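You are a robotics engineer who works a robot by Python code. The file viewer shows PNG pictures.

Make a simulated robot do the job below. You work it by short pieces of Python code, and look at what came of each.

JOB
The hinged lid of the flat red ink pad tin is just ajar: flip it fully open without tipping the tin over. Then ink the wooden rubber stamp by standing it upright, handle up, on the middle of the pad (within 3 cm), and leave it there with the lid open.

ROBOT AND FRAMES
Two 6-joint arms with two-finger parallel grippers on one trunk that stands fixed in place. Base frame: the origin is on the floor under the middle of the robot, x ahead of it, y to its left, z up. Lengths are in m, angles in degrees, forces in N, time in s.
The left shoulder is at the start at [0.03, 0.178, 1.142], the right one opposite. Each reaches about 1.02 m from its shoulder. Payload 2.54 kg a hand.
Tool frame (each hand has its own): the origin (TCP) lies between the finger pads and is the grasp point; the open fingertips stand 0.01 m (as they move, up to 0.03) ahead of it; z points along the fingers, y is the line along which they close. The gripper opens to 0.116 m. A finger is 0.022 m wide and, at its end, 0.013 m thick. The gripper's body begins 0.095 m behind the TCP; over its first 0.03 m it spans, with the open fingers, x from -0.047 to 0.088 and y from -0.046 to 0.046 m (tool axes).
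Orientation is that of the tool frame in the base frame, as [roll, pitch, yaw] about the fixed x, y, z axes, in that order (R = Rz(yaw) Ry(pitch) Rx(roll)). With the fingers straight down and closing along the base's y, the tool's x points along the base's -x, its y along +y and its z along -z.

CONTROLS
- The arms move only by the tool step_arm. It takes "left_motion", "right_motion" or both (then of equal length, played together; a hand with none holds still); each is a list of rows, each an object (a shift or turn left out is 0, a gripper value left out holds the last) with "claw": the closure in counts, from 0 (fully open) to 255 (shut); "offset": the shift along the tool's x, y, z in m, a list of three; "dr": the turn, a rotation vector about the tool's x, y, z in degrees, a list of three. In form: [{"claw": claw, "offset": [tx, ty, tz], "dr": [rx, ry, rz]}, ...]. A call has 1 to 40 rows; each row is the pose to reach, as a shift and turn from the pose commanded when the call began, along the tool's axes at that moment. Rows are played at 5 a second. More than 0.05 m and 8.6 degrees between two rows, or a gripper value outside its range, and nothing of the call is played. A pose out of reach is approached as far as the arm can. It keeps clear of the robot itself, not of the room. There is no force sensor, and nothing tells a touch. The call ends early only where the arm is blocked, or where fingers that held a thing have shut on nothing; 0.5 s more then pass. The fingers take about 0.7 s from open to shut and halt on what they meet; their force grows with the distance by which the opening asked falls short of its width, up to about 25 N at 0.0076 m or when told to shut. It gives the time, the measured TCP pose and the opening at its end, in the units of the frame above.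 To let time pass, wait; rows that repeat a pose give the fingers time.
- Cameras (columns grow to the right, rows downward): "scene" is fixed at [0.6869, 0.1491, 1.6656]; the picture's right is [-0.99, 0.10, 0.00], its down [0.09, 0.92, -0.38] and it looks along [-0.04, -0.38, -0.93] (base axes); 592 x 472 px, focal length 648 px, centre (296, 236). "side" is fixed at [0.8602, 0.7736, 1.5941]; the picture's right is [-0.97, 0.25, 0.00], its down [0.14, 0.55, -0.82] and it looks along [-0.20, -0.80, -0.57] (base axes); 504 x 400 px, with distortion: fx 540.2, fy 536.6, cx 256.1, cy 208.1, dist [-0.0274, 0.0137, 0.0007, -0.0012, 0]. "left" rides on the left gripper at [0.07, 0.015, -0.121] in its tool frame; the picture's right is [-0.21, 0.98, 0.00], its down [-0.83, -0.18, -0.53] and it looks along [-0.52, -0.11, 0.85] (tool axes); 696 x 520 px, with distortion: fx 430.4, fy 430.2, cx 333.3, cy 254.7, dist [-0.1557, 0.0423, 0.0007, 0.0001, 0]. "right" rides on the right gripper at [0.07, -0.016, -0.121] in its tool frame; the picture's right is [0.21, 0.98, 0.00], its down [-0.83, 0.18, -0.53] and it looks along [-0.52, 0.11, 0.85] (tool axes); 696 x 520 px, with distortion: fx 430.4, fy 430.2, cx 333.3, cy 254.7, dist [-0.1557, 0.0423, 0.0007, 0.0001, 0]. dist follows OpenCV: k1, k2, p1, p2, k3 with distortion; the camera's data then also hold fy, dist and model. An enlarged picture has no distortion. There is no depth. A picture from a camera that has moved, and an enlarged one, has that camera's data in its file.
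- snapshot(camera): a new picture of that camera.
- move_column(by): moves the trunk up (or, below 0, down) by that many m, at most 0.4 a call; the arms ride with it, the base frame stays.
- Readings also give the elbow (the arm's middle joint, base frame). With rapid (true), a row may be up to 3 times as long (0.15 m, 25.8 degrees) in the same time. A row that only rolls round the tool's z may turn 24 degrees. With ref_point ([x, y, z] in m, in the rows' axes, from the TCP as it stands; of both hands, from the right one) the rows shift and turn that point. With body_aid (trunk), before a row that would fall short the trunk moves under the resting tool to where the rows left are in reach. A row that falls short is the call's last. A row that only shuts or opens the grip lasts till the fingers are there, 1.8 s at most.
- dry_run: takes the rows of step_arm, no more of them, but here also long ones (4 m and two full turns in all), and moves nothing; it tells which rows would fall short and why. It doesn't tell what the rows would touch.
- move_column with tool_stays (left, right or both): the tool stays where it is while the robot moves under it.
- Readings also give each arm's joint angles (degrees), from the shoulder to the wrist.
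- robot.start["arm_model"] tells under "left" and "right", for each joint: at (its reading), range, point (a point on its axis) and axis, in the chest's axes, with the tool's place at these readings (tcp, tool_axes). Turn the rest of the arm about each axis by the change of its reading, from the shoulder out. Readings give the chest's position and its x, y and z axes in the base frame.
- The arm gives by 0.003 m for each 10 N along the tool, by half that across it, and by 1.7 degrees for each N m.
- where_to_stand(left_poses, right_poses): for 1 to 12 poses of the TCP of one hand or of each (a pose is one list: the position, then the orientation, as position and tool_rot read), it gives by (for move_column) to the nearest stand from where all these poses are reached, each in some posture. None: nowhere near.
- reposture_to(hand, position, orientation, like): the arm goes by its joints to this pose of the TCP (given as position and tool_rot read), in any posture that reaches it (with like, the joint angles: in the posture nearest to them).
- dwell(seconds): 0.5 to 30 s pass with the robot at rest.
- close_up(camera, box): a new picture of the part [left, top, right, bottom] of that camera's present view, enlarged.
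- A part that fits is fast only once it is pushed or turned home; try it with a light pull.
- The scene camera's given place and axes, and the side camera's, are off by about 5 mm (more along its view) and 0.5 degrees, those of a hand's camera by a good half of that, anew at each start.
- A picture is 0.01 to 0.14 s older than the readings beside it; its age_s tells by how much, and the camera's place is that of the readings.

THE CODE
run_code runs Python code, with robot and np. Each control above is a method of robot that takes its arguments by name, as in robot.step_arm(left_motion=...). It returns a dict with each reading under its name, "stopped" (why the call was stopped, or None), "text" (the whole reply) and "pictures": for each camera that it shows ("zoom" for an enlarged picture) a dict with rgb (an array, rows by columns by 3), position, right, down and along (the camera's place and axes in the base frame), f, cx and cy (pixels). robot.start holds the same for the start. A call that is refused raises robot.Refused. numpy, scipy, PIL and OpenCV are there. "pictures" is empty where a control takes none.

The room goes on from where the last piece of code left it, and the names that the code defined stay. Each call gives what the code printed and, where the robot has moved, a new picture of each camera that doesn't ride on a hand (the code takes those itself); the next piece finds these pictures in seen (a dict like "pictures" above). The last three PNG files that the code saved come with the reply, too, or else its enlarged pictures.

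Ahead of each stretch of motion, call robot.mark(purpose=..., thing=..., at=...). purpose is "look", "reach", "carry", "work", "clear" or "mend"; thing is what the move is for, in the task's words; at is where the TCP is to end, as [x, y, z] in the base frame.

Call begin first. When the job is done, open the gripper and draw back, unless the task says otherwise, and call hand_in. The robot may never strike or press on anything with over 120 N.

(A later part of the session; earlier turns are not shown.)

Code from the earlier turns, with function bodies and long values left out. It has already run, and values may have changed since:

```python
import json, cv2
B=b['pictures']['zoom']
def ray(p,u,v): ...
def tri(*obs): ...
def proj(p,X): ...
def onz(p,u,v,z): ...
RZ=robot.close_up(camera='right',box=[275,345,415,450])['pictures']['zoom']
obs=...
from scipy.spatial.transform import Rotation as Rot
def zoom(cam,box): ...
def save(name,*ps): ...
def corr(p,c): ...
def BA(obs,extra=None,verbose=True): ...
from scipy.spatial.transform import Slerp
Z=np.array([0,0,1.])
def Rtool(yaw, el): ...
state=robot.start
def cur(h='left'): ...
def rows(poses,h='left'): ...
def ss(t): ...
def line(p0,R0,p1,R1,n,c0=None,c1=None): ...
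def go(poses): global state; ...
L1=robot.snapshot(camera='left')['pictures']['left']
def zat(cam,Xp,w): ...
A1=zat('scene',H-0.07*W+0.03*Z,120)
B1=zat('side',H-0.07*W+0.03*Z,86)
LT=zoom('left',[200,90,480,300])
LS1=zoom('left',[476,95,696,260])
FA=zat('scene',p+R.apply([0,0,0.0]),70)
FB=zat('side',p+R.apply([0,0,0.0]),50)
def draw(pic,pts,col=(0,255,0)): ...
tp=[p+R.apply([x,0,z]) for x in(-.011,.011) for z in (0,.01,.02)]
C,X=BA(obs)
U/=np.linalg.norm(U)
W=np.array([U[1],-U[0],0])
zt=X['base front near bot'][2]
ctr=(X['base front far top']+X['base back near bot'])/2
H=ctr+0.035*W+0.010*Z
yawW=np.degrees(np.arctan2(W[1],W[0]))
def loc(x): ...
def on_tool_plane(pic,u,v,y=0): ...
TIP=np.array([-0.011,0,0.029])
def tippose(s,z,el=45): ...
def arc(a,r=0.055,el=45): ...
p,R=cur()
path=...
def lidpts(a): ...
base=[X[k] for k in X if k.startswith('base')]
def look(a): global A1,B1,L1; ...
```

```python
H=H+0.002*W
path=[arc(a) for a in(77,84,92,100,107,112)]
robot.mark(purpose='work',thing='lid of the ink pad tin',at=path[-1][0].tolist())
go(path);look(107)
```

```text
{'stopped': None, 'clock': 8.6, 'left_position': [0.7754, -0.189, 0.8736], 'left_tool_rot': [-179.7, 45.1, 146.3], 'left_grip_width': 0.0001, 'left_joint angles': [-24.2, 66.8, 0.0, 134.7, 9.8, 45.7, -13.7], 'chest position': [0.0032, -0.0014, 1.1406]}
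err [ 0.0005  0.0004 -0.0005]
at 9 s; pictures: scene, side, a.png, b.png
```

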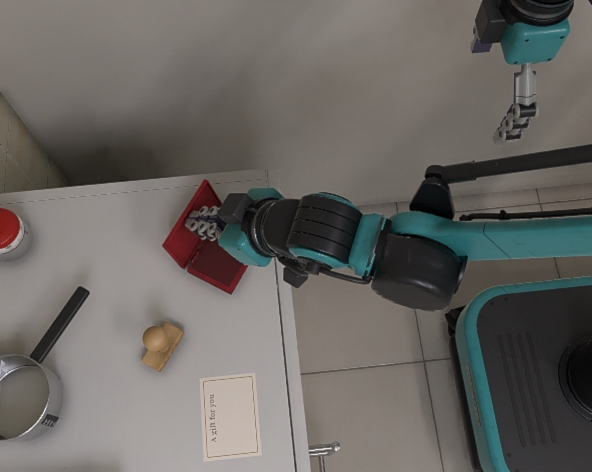

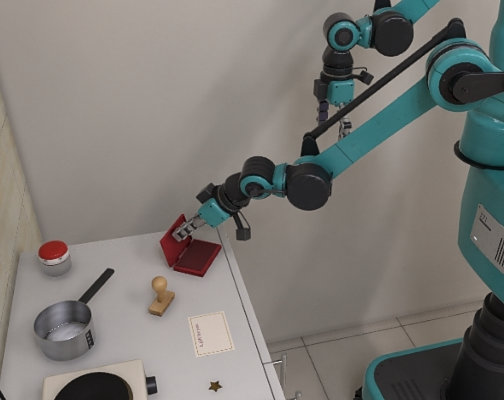

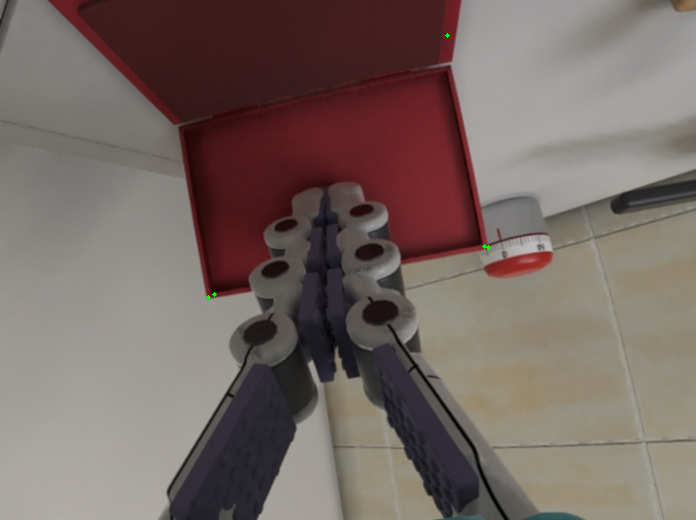

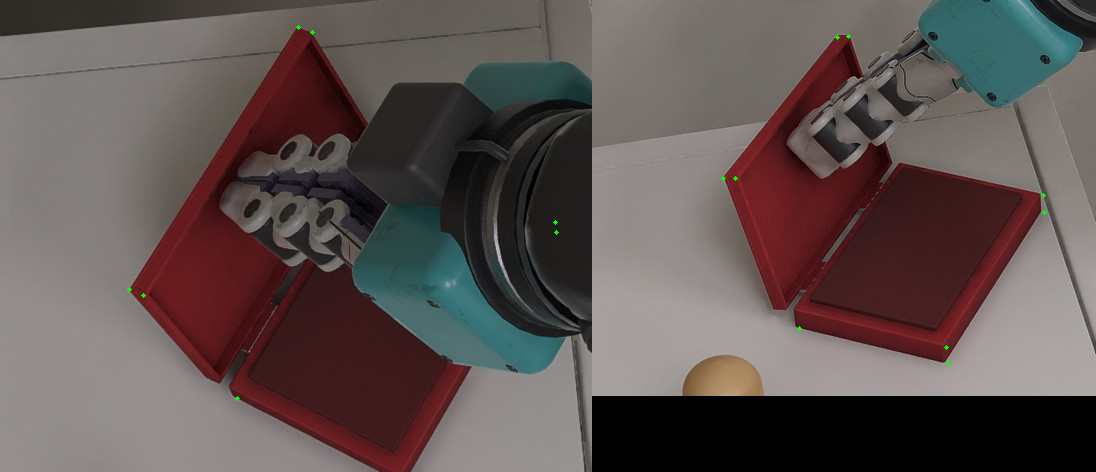

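```python
path=[arc(a) for a in(116,122,127)]
robot.mark(purpose='work',thing='lid of the ink pad tin',at=path[-1][0].tolist())
go(path);look(122)
```

```text
{'stopped': None, 'clock': 9.5, 'left_position': [0.7861, -0.1957, 0.8693], 'left_tool_rot': [179.5, 45.0, 146.1], 'left_grip_width': 0.0001, 'left_joint angles': [-24.5, 69.0, 0.0, 133.1, 8.6, 45.5, -12.7], 'chest position': [0.0033, -0.0014, 1.1406]}
err [0.0008 0.0006 0.0023]
at 10 s; pictures: scene, side, a.png, b.png
```

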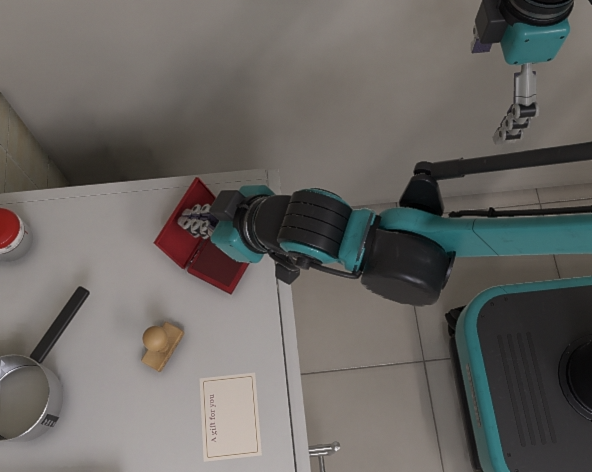

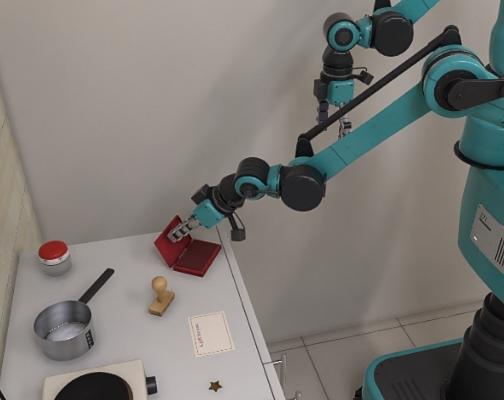

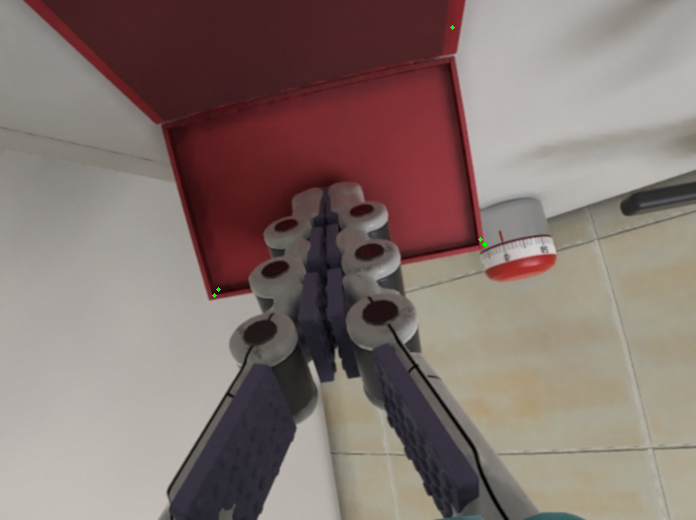

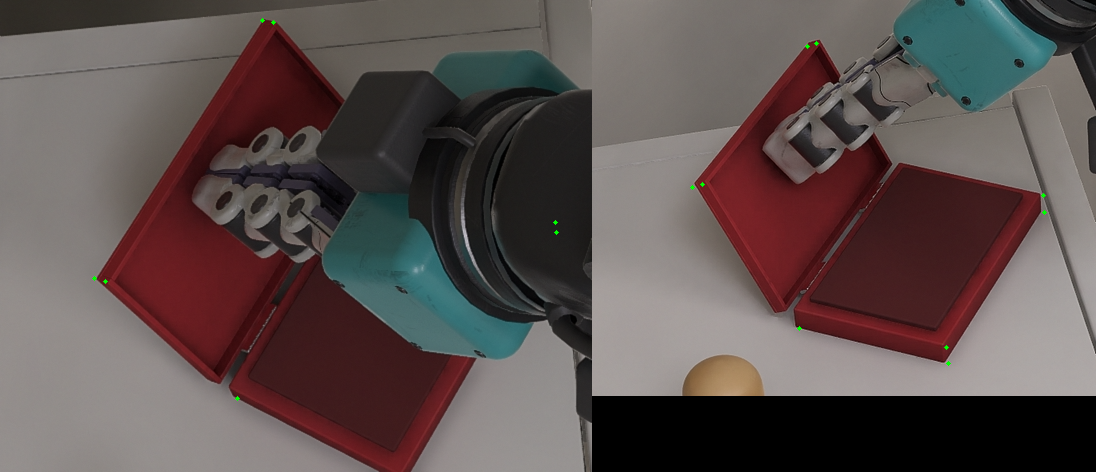

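```python
def lidpose(a,el=45,r=0.055):
    ar=np.radians(a);e=-np.cos(ar)*W+np.sin(ar)*Z;n=np.sin(ar)*W+np.cos(ar)*Z
    R=Rtool(yawW,el);dl=max(0,R.apply([.022,0,0])@n)
    return (H+r*e+(0.0045-dl)*n-R.apply(TIP),R,None)
path=[lidpose(a) for a in(124,130,136,140)]
robot.mark(purpose='work',thing='lid of the ink pad tin',at=path[-1][0].tolist())
go(path);look(140)
```

```text
{'stopped': None, 'clock': 10.8, 'left_position': [0.7944, -0.2014, 0.8549], 'left_tool_rot': [-179.9, 45.3, 146.5], 'left_grip_width': 0.0001, 'left_joint angles': [-24.6, 72.0, 0.0, 132.3, 9.0, 45.4, -12.6], 'chest position': [0.0032, -0.0015, 1.1406]}
err [ 0.0002  0.0009 -0.0015]
at 11 s; pictures: scene, side, a.png, b.png
```

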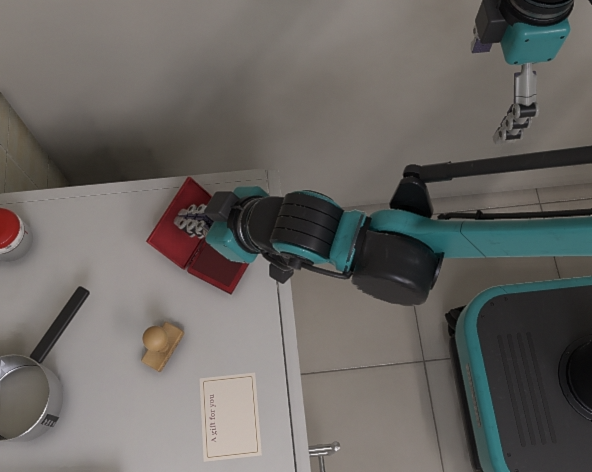

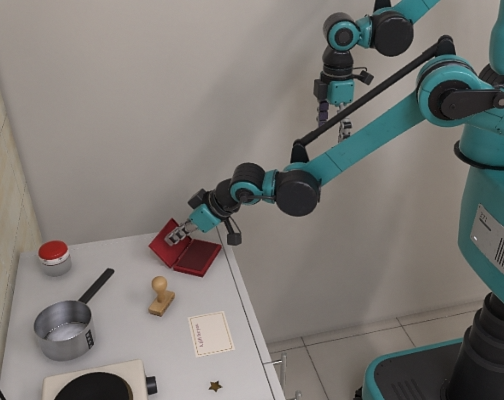

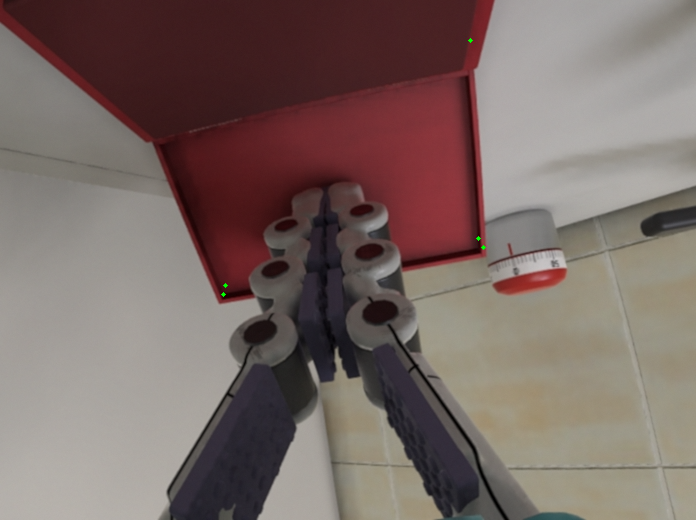

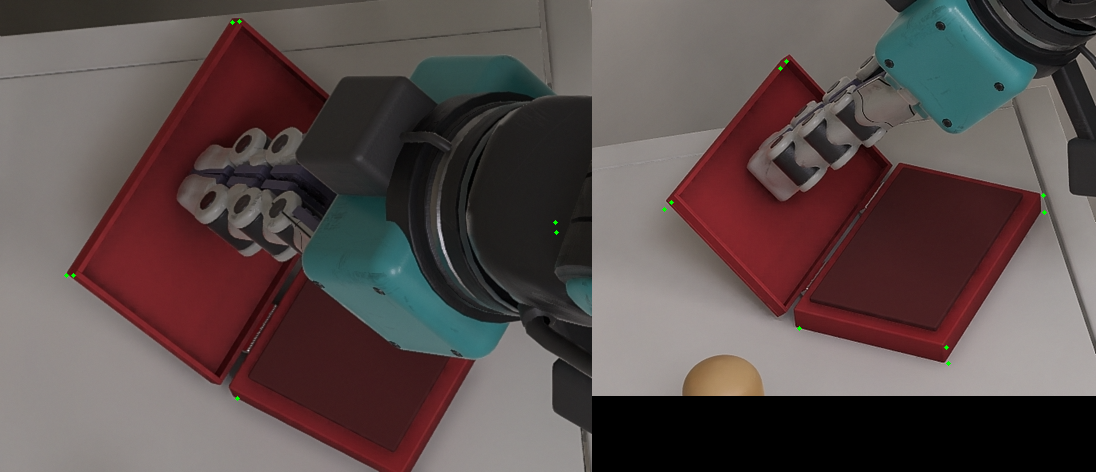

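```python
H=H+0.001*W+0.001*Z
path=[lidpose(a,el,0.057) for a,el in((144,45.5),(151,47),(158,48.5),(163,49))]
robot.mark(purpose='work',thing='lid of the ink pad tin',at=path[-1][0].tolist())
go(path);look(163)
```

```text
{'stopped': None, 'clock': 12.0, 'left_position': [0.8037, -0.2094, 0.8487], 'left_tool_rot': [-180.0, 40.8, 145.9], 'left_grip_width': 0.0001, 'left_joint angles': [-24.9, 75.2, 0.0, 126.8, 7.8, 49.6, -12.0], 'chest position': [0.0033, -0.0015, 1.1406]}
err [ 0.0001 -0.0008  0.0018]
at 12 s; pictures: scene, side, a.png, b.png
```

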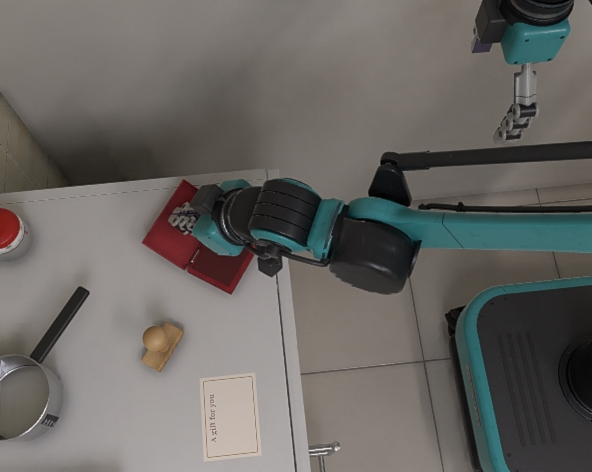

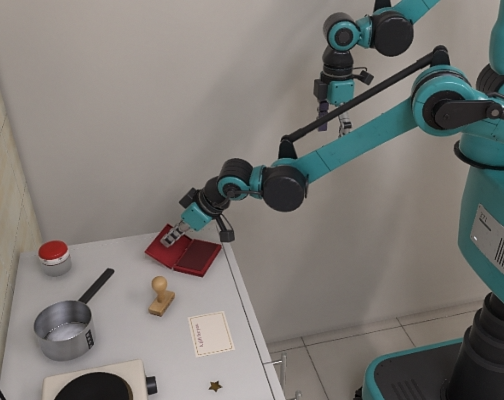

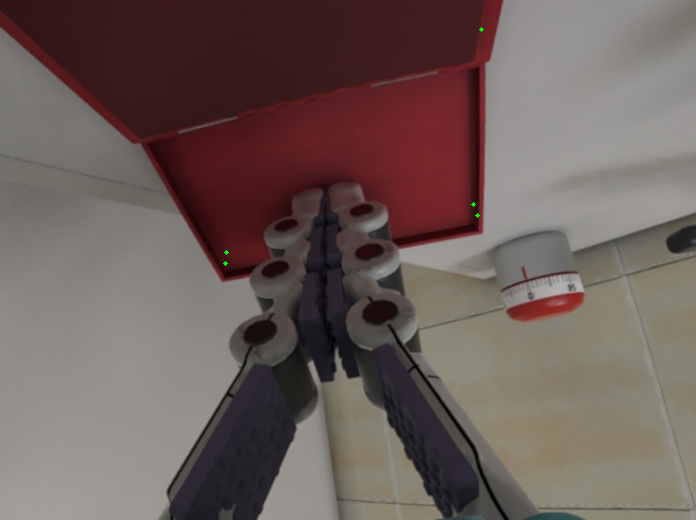

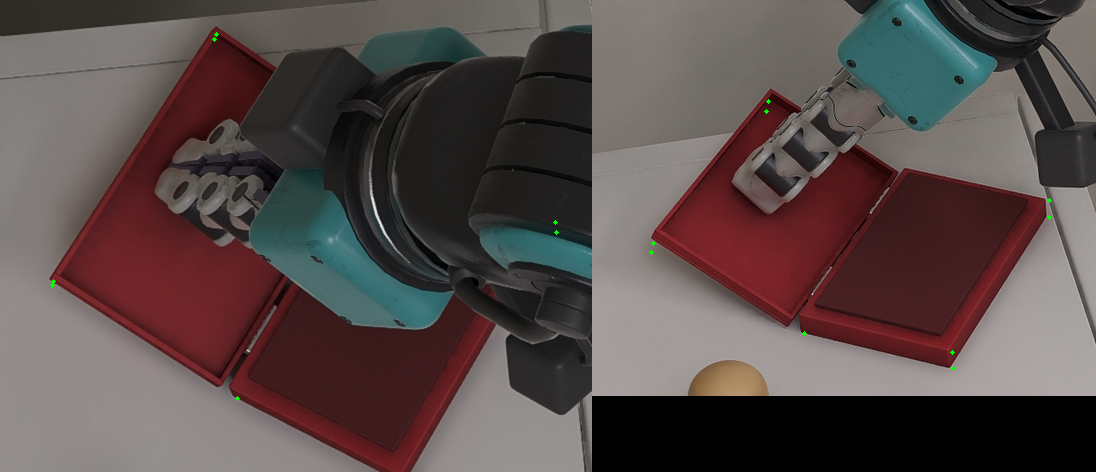

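```python
path=[lidpose(a,el,0.057) for a,el in((165,49.5),(171,50),(177,50),(181,50))]
robot.mark(purpose='work',thing='lid of the ink pad tin',at=path[-1][0].tolist())
go(path);look(180)
```

```text
{'stopped': None, 'clock': 13.1, 'left_position': [0.8067, -0.2106, 0.835], 'left_tool_rot': [179.7, 40.0, 146.3], 'left_grip_width': 0.0001, 'left_joint angles': [-25.2, 77.4, 0.0, 126.3, 6.8, 50.2, -10.9], 'chest position': [0.0033, -0.0015, 1.1406]}
err [-0.0004  0.0004 -0.0004]
at 13 s; pictures: scene, side, a.png, b.png
```

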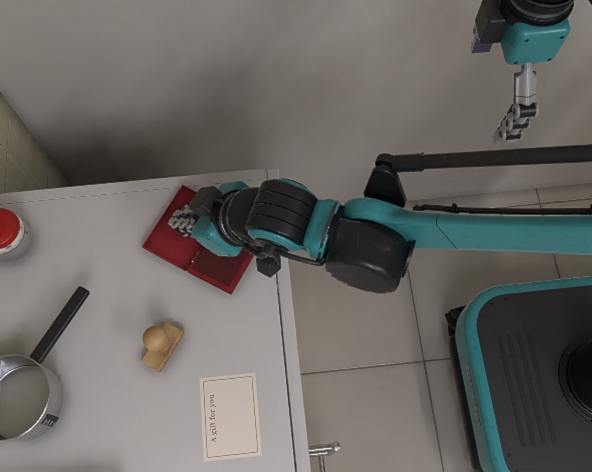

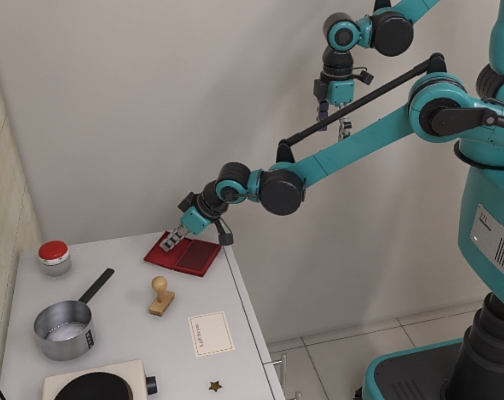

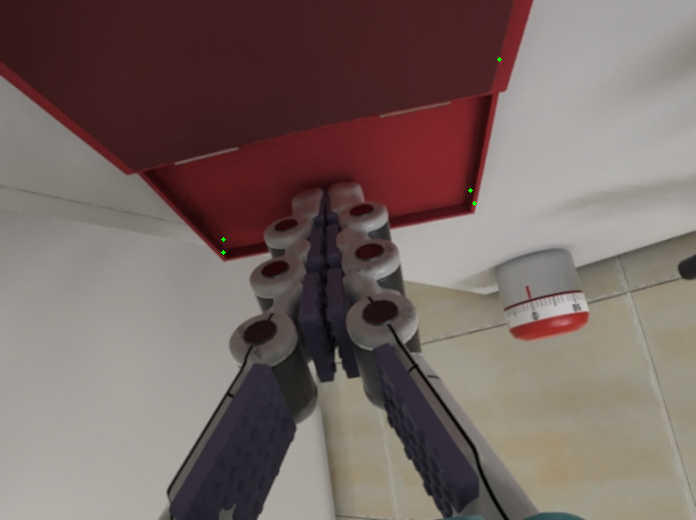

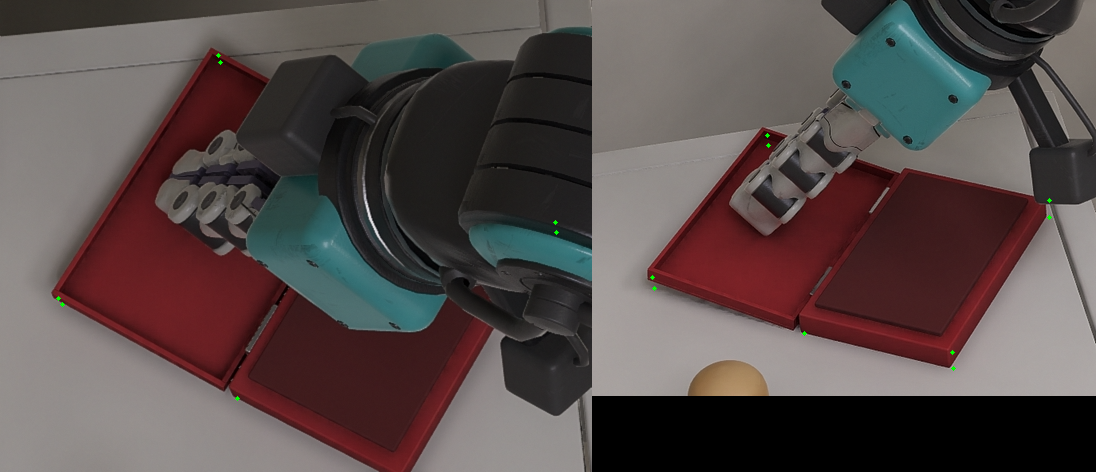

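```python
cc=lambda p:corr(p,C[p['cam']])
for n,o in {'lid near free':[(A1,52,293),(B1,647-592,270),(L1,475,212)],'lid far free':[(A1,212,47),(B1,763-592,127),(L1,224,261)],'lid near hinge':[(A1,223,385),(B1,795-592,320)],'base near back top':[(A1,229,388),(B1,799-592,316)]}.items():
    x,e=tri(*[(cc(p),u,v) for p,u,v in o]);print(n,x,loc(x),e)
K=X['knob']
for el in(50,55,60):
    R=Rtool(yawW,el)
    print(el,robot.dry_run(left_motion=rows([(K-R.apply([0,0,0.07]),R,120),(K-R.apply([0,0,0.01]),R,120),(K+0.04*Z,R,120)]))['text'])
print(loc(K))
```

```text
lid near free [ 0.8723 -0.1887  0.8148] [0.0719 0.0547 0.0034] [0.0003, 0.0004, 0.0001]
lid far free [ 0.8112 -0.2803  0.815 ] [ 0.072  -0.0554  0.0037] [0.0002, 0.0001, 0.0002]
lid near hinge [ 0.8137 -0.1504  0.8057] [ 0.0019  0.0539 -0.0056] [0.0004, 0.0004]
base near back top [ 0.8115 -0.1479  0.8096] [-0.0014  0.0549 -0.0017] [0.0001, 0.0001]
50 every row is in reach
55 every row is in reach
60 every row is in reach
[-0.0291  0.1613  0.0508]
at 13 s; pictures: scene, side
```

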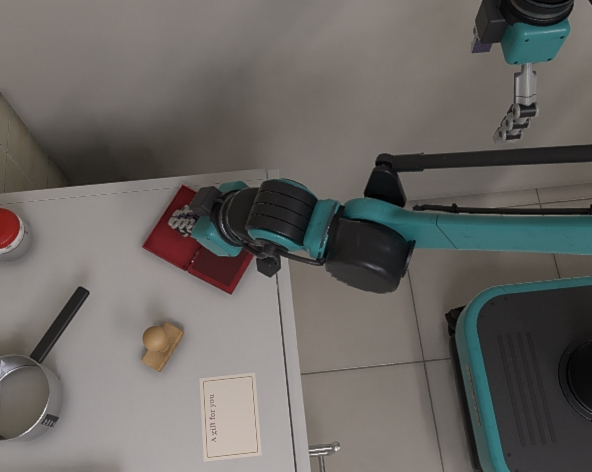

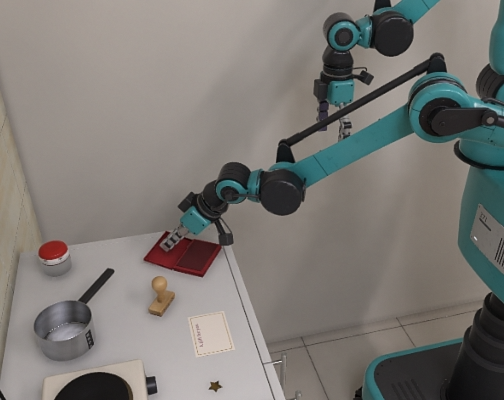

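```python
p,R=cur()
R50=Rtool(yawW,50)
robot.mark(purpose='work',thing='lid of the ink pad tin',at=(p-0.003*Z).tolist())
go([(p-0.002*Z,R,None),(p-0.003*Z,R,None)])
Bp=zat('side',H+0.02*Z,96)
def bez(Ps,R0,R1,n,cl=None):
    sl=Slerp([0,1],Rot.concatenate([R0,R1]));o=[]
    for i in range(1,n+1):
        t=ss(i/n);q=(1-t)**3*Ps[0]+3*t*(1-t)**2*Ps[1]+3*t*t*(1-t)*Ps[2]+t**3*Ps[3]
        o.append((q,sl(t),None if cl is None else cl(i/n)))
    return o
ax=R50.apply([0,0,1]);pre=K-0.06*ax
p,R=cur()
path=bez([p,p+0.07*Z-0.02*W,pre-0.045*ax-0.01*U,pre],R,R50,11,lambda t:255-135*np.clip((t-0.25)/0.5,0,1))
robot.mark(purpose='reach',thing='wooden rubber stamp',at=K.tolist())
go(path)
L1=robot.snapshot(camera='left')['pictures']['left'];L1['cam']='left'
p,R=cur()
A2=zat('scene',K-0.03*ax,120);B2=zat('side',K-0.03*ax,86)
tp=[p+R.apply([x,y*state['left_grip_width']/2,z]) for x in(-.011,.011) for y in(-1,1) for z in (0,.02)]+[K,p+R.apply([0,0,0.06])]
save('a.png',draw(L1,tp));save('b.png',draw(A2,tp),draw(B2,tp))
A1=zat('scene',H+0.0*Z,160);B1=zat('side',H+0.02*Z,96);save('c.png',Bp,B1,A1)
```

```text
{'stopped': None, 'clock': 13.7, 'left_position': [0.8065, -0.212, 0.8308], 'left_tool_rot': [179.7, 40.0, 146.3], 'left_grip_width': 0.0001, 'left_joint angles': [-25.2, 77.9, 0.0, 126.3, 6.8, 50.2, -10.9], 'chest position': [0.0033, -0.0015, 1.1406]}
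err [-0.0002 -0.0014 -0.0012]
{'stopped': None, 'clock': 16.4, 'left_position': [0.8175, -0.0208, 0.9081], 'left_tool_rot': [-179.7, 39.8, 146.3], 'left_grip_width': 0.0611, 'left_joint angles': [-9.6, 61.8, 0.0, 129.8, 19.1, 54.2, -30.4], 'chest position': [0.0033, -0.0008, 1.1406]}
err [ 0.002   0.0018 -0.    ]
at 16 s; pictures: scene, side, a.png, b.png, c.png
```

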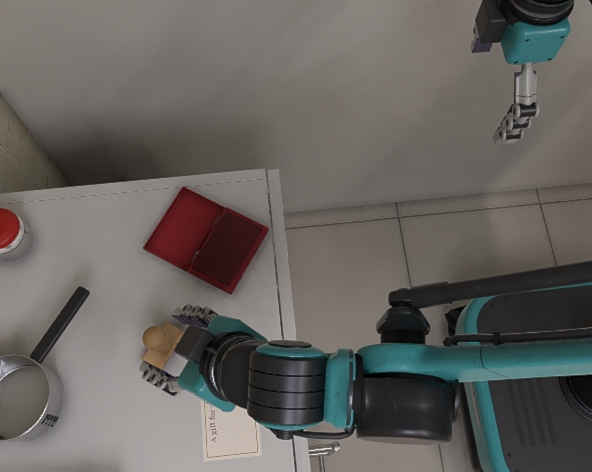

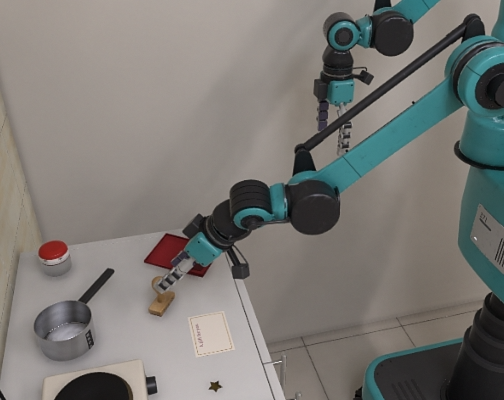

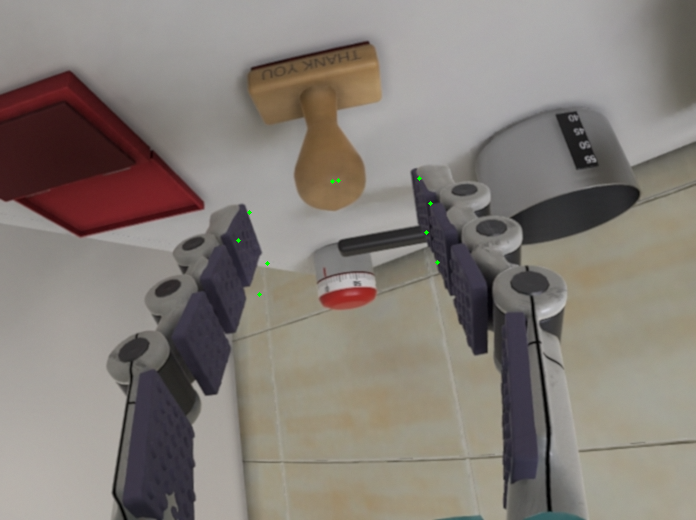

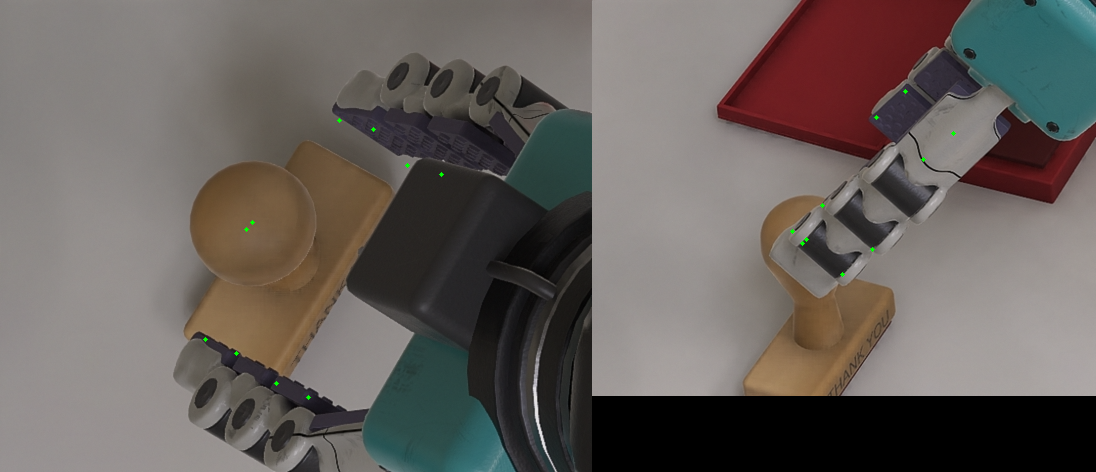

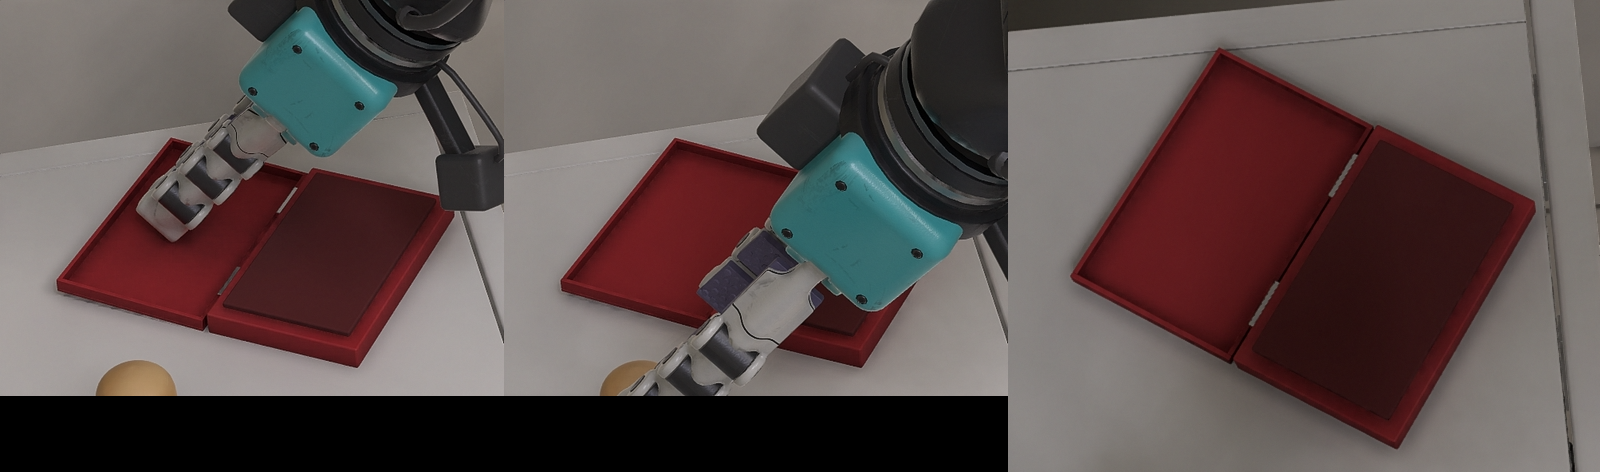

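```python
padc=np.mean([onz(cc(A1),u-1008,v,0.8135) for u,v in[(1379,138),(1514,205),(1388,418),(1252,350)]],0);print('pad centre',padc,ctr)
G=K-0.009*ax
p,R=cur()
robot.mark(purpose='reach',thing='wooden rubber stamp',at=G.tolist())
go(line(p,R,G,R50,5)+[(G,R50,160),(G,R50,255)])
L1=robot.snapshot(camera='left')['pictures']['left'];L1['cam']='left'
A2=zat('scene',K-0.01*Z,110);B2=zat('side',K-0.015*Z,86)
save('a.png',draw(L1,[K]));save('b.png',draw(A2,[K]),draw(B2,[K,X['rubber near front']]))
```

```text
pad centre [ 0.7525 -0.1744  0.8135] [ 0.7505 -0.1731  0.8003]
{'stopped': None, 'clock': 18.8, 'left_position': [0.8429, -0.041, 0.8685], 'left_tool_rot': [179.9, 40.0, 145.9], 'left_grip_width': 0.0295, 'left_joint angles': [-11.0, 70.2, 0.0, 127.9, 18.1, 53.6, -29.0], 'chest position': [0.0042, 0.0, 1.1399]}
err [ 0.0002 -0.0002 -0.0006]
at 19 s; pictures: scene, side, a.png, b.png
```

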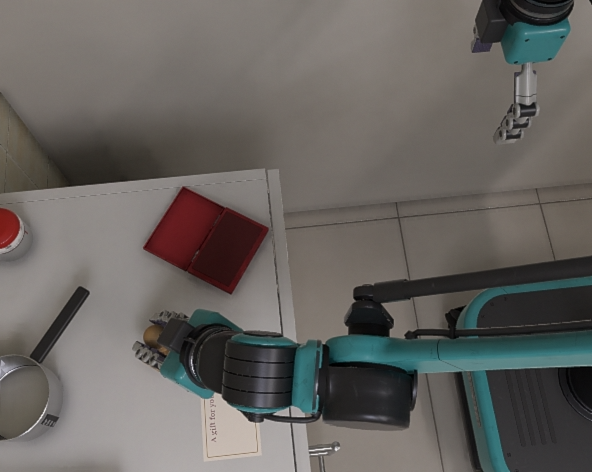

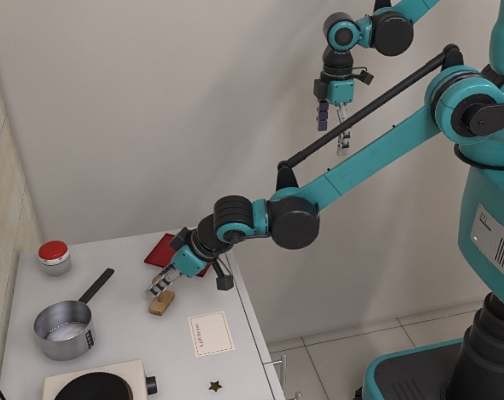

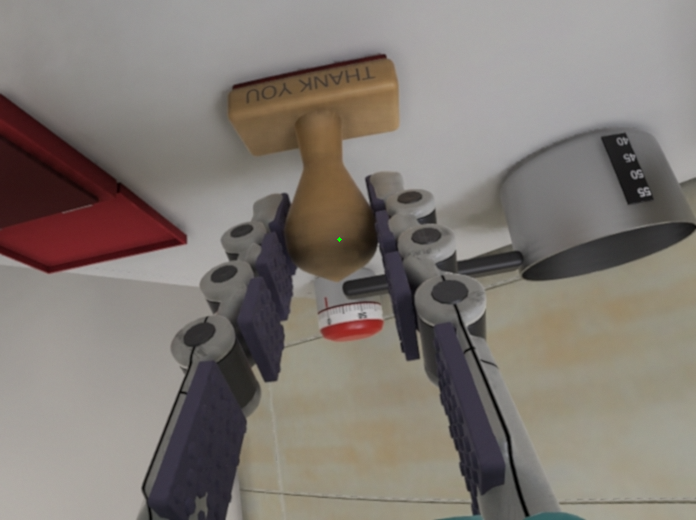

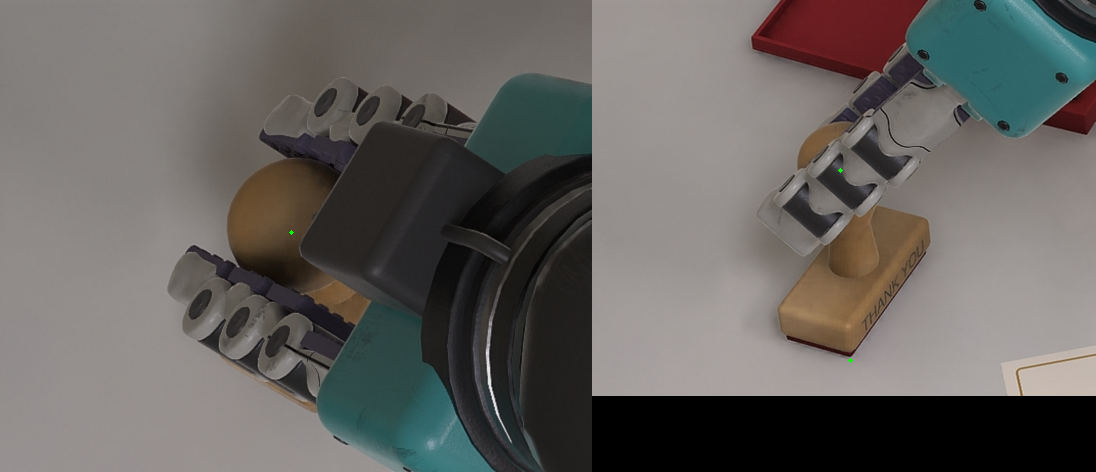

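```python
Lg=L1
pg,Rg=cur()
D=pg+np.array([padc[0]-K[0],padc[1]-K[1],0.0132])
robot.mark(purpose='carry',thing='wooden rubber stamp',at=D.tolist())
go(bez([pg,pg+0.065*Z,D+0.06*Z,D+0.007*Z],Rg,Rg,11))
L1=robot.snapshot(camera='left')['pictures']['left'];L1['cam']='left'
A2=zat('scene',padc+0.02*Z,130);B2=zat('side',padc+0.02*Z,86)
save('a.png',draw(L1,[padc]));save('b.png',draw(A2,[padc]),draw(B2,[padc]));print(D)
```

```text
{'stopped': None, 'clock': 21.5, 'left_position': [0.7476, -0.1736, 0.8911], 'left_tool_rot': [179.9, 40.0, 145.9], 'left_grip_width': 0.0295, 'left_joint angles': [-24.2, 61.0, 0.0, 135.2, 7.9, 50.5, -12.6], 'chest position': [0.004, -0.0005, 1.1399]}
err [-0.0002 -0.0022  0.0024]
[ 0.7478 -0.1714  0.8817]
at 21 s; pictures: scene, side, a.png, b.png
```

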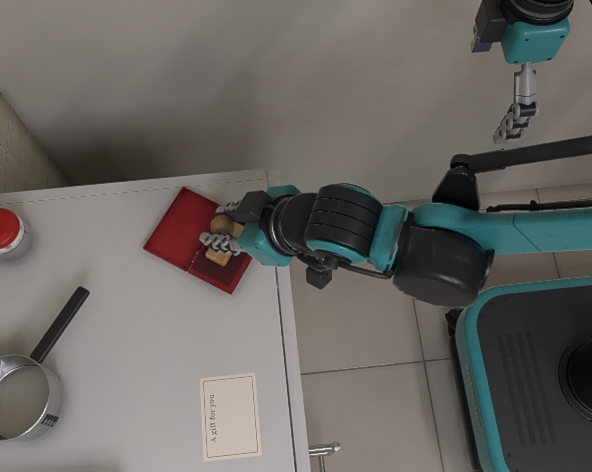

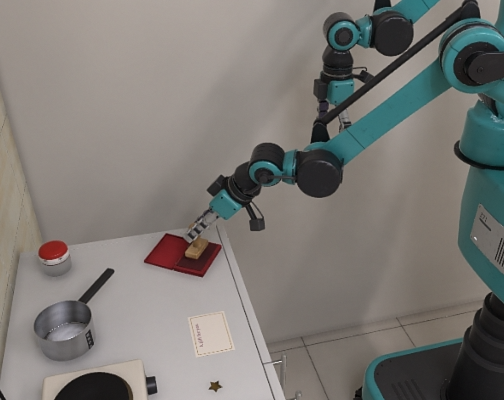

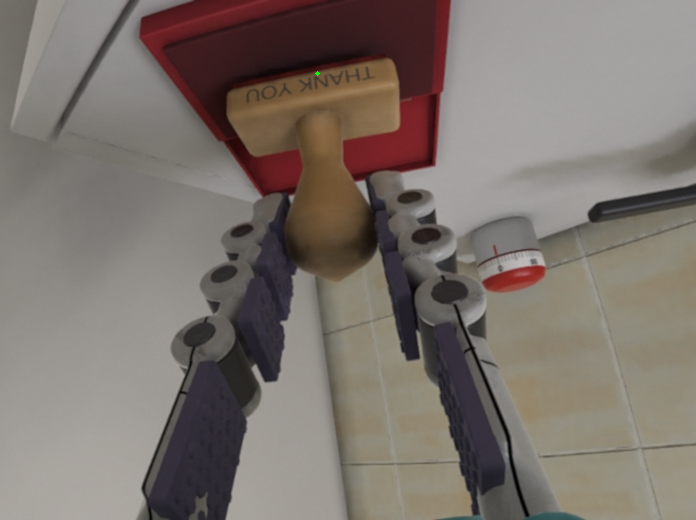

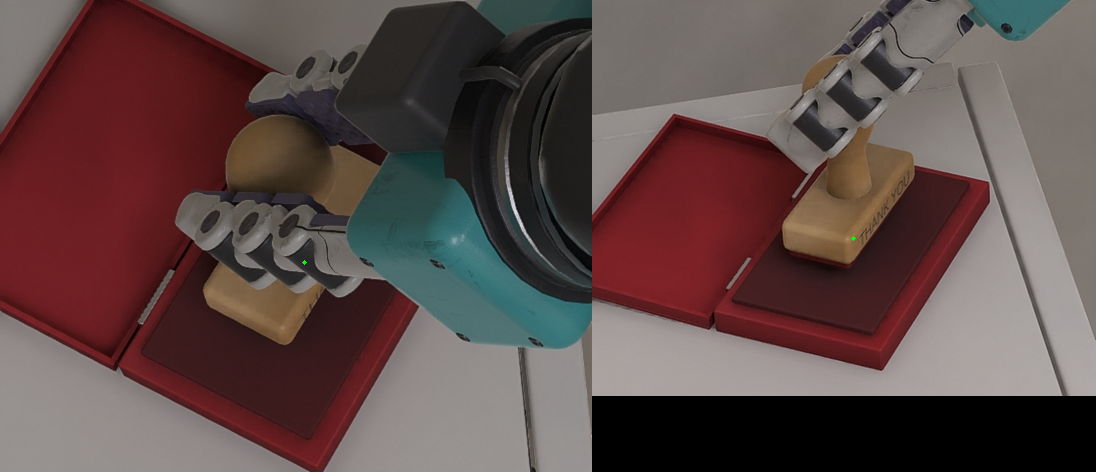

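```python
p,R=cur()
go(line(p,R,D-0.001*Z+0.001*U,R,3))
Lh=L1
L1=robot.snapshot(camera='left')['pictures']['left'];L1['cam']='left'
A2=zat('scene',padc+0.02*Z,130);B2=zat('side',padc+0.02*Z,86)
save('a.png',draw(L1,[padc]));save('b.png',draw(A2,[padc]),draw(B2,[padc]))
```

```text
{'stopped': None, 'clock': 22.4, 'left_position': [0.7491, -0.169, 0.8813], 'left_tool_rot': [-179.7, 40.2, 146.3], 'left_grip_width': 0.0295, 'left_joint angles': [-23.9, 62.1, 0.0, 136.1, 8.6, 50.4, -13.1], 'chest position': [0.0008, 0.0003, 1.1403]}
err [0.0007 0.0016 0.0006]
at 22 s; pictures: scene, side, a.png, b.png
```

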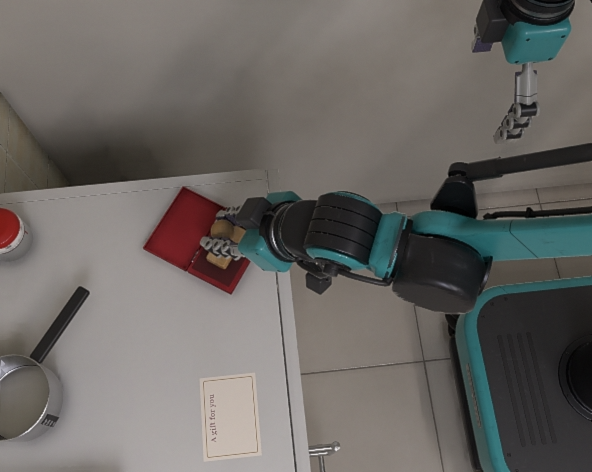

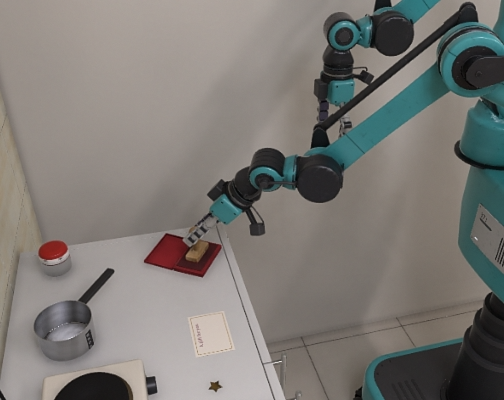

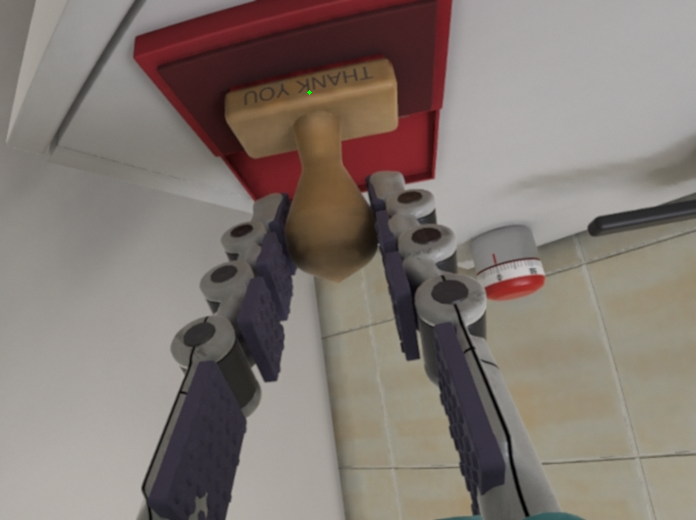

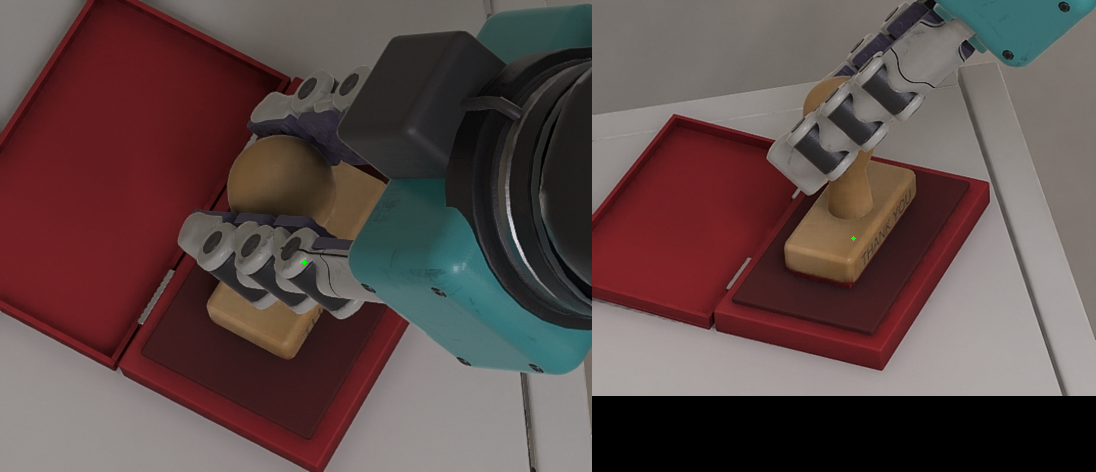

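```python
p,R=cur()
E=p-0.15*R.apply([0,0,1])+0.02*Z
robot.mark(purpose='clear',thing='wooden rubber stamp',at=E.tolist())
go([(p,R,120)]+line(p,R,E,R,7,120,0))
L1=robot.snapshot(camera='left')['pictures']['left'];L1['cam']='left'
A2=zat('scene',H+0.01*Z,160);B2=zat('side',H+0.02*Z,96)
save('a.png',draw(L1,[padc]));save('b.png',draw(A2,[padc,padc+0.062*Z]),draw(B2,[padc,padc+0.062*Z]))
save('c.png',robot.start['pictures']['side'],robot.snapshot(camera='side')['pictures']['side'])
```

```text
{'stopped': None, 'clock': 25.1, 'left_position': [0.6669, -0.1174, 1.0132], 'left_tool_rot': [179.9, 40.1, 146.1], 'left_grip_width': 0.1161, 'left_joint angles': [-22.3, 35.7, 0.0, 133.6, 9.6, 50.7, -15.0], 'chest position': [0.0012, 0.0003, 1.1401]}
err [-0.0021 -0.0028 -0.0027]
at 25 s; pictures: scene, side, a.png, b.png, c.png
```

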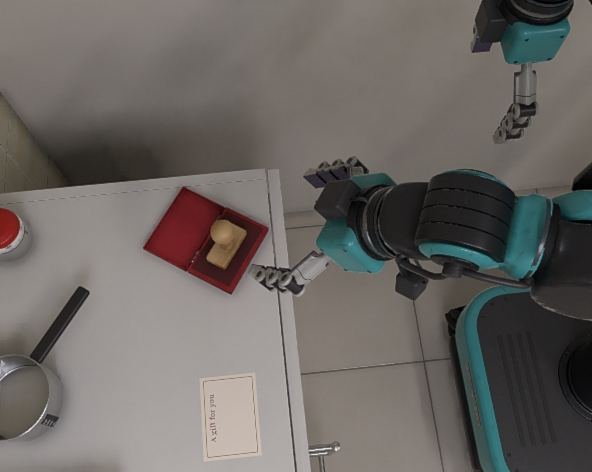

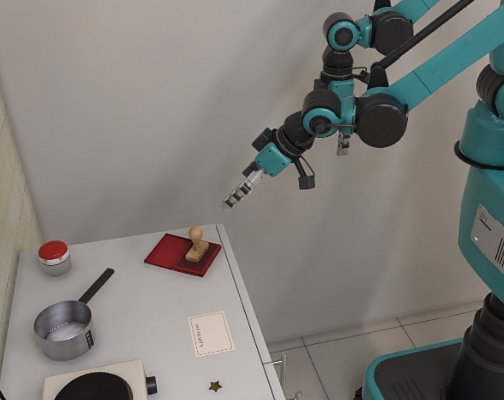

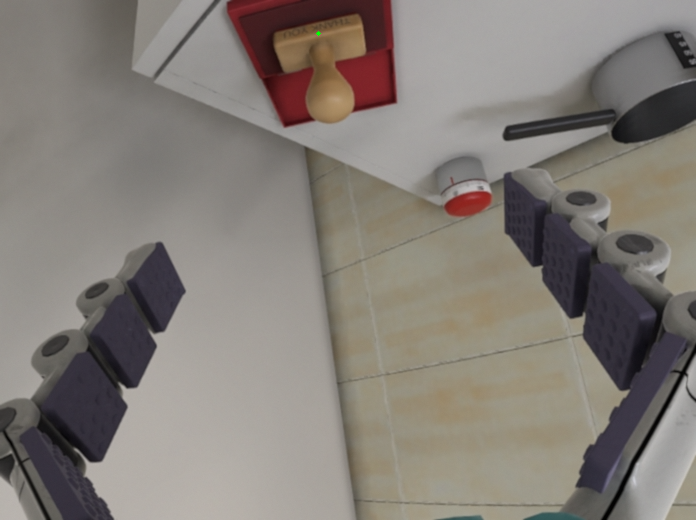

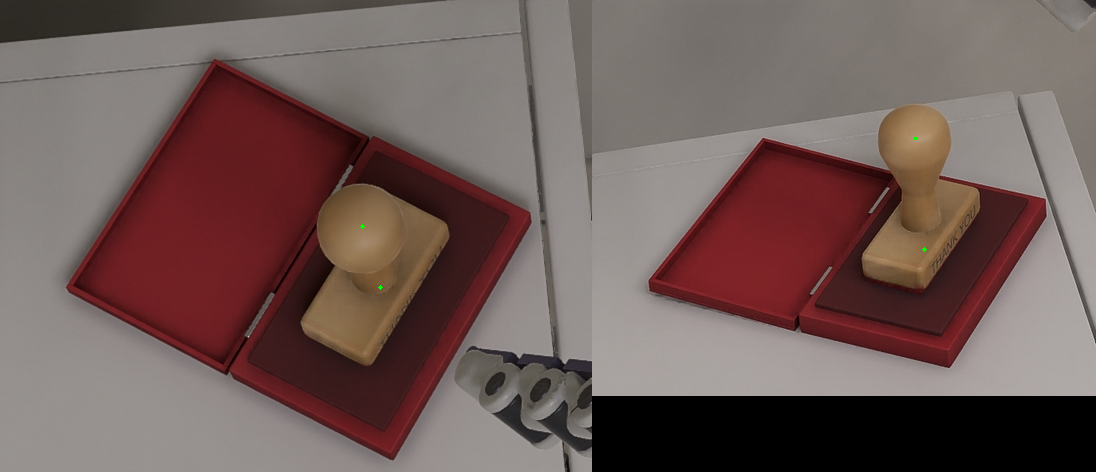

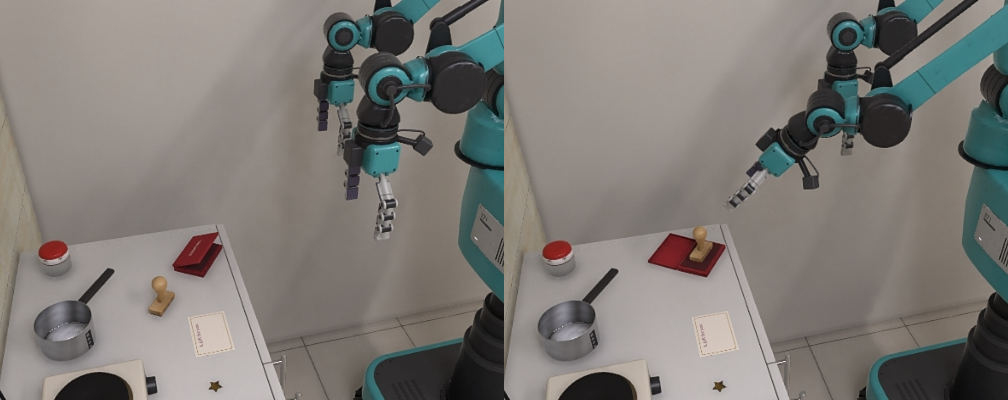

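Request:
hand_in()

```text
Handed in.
```

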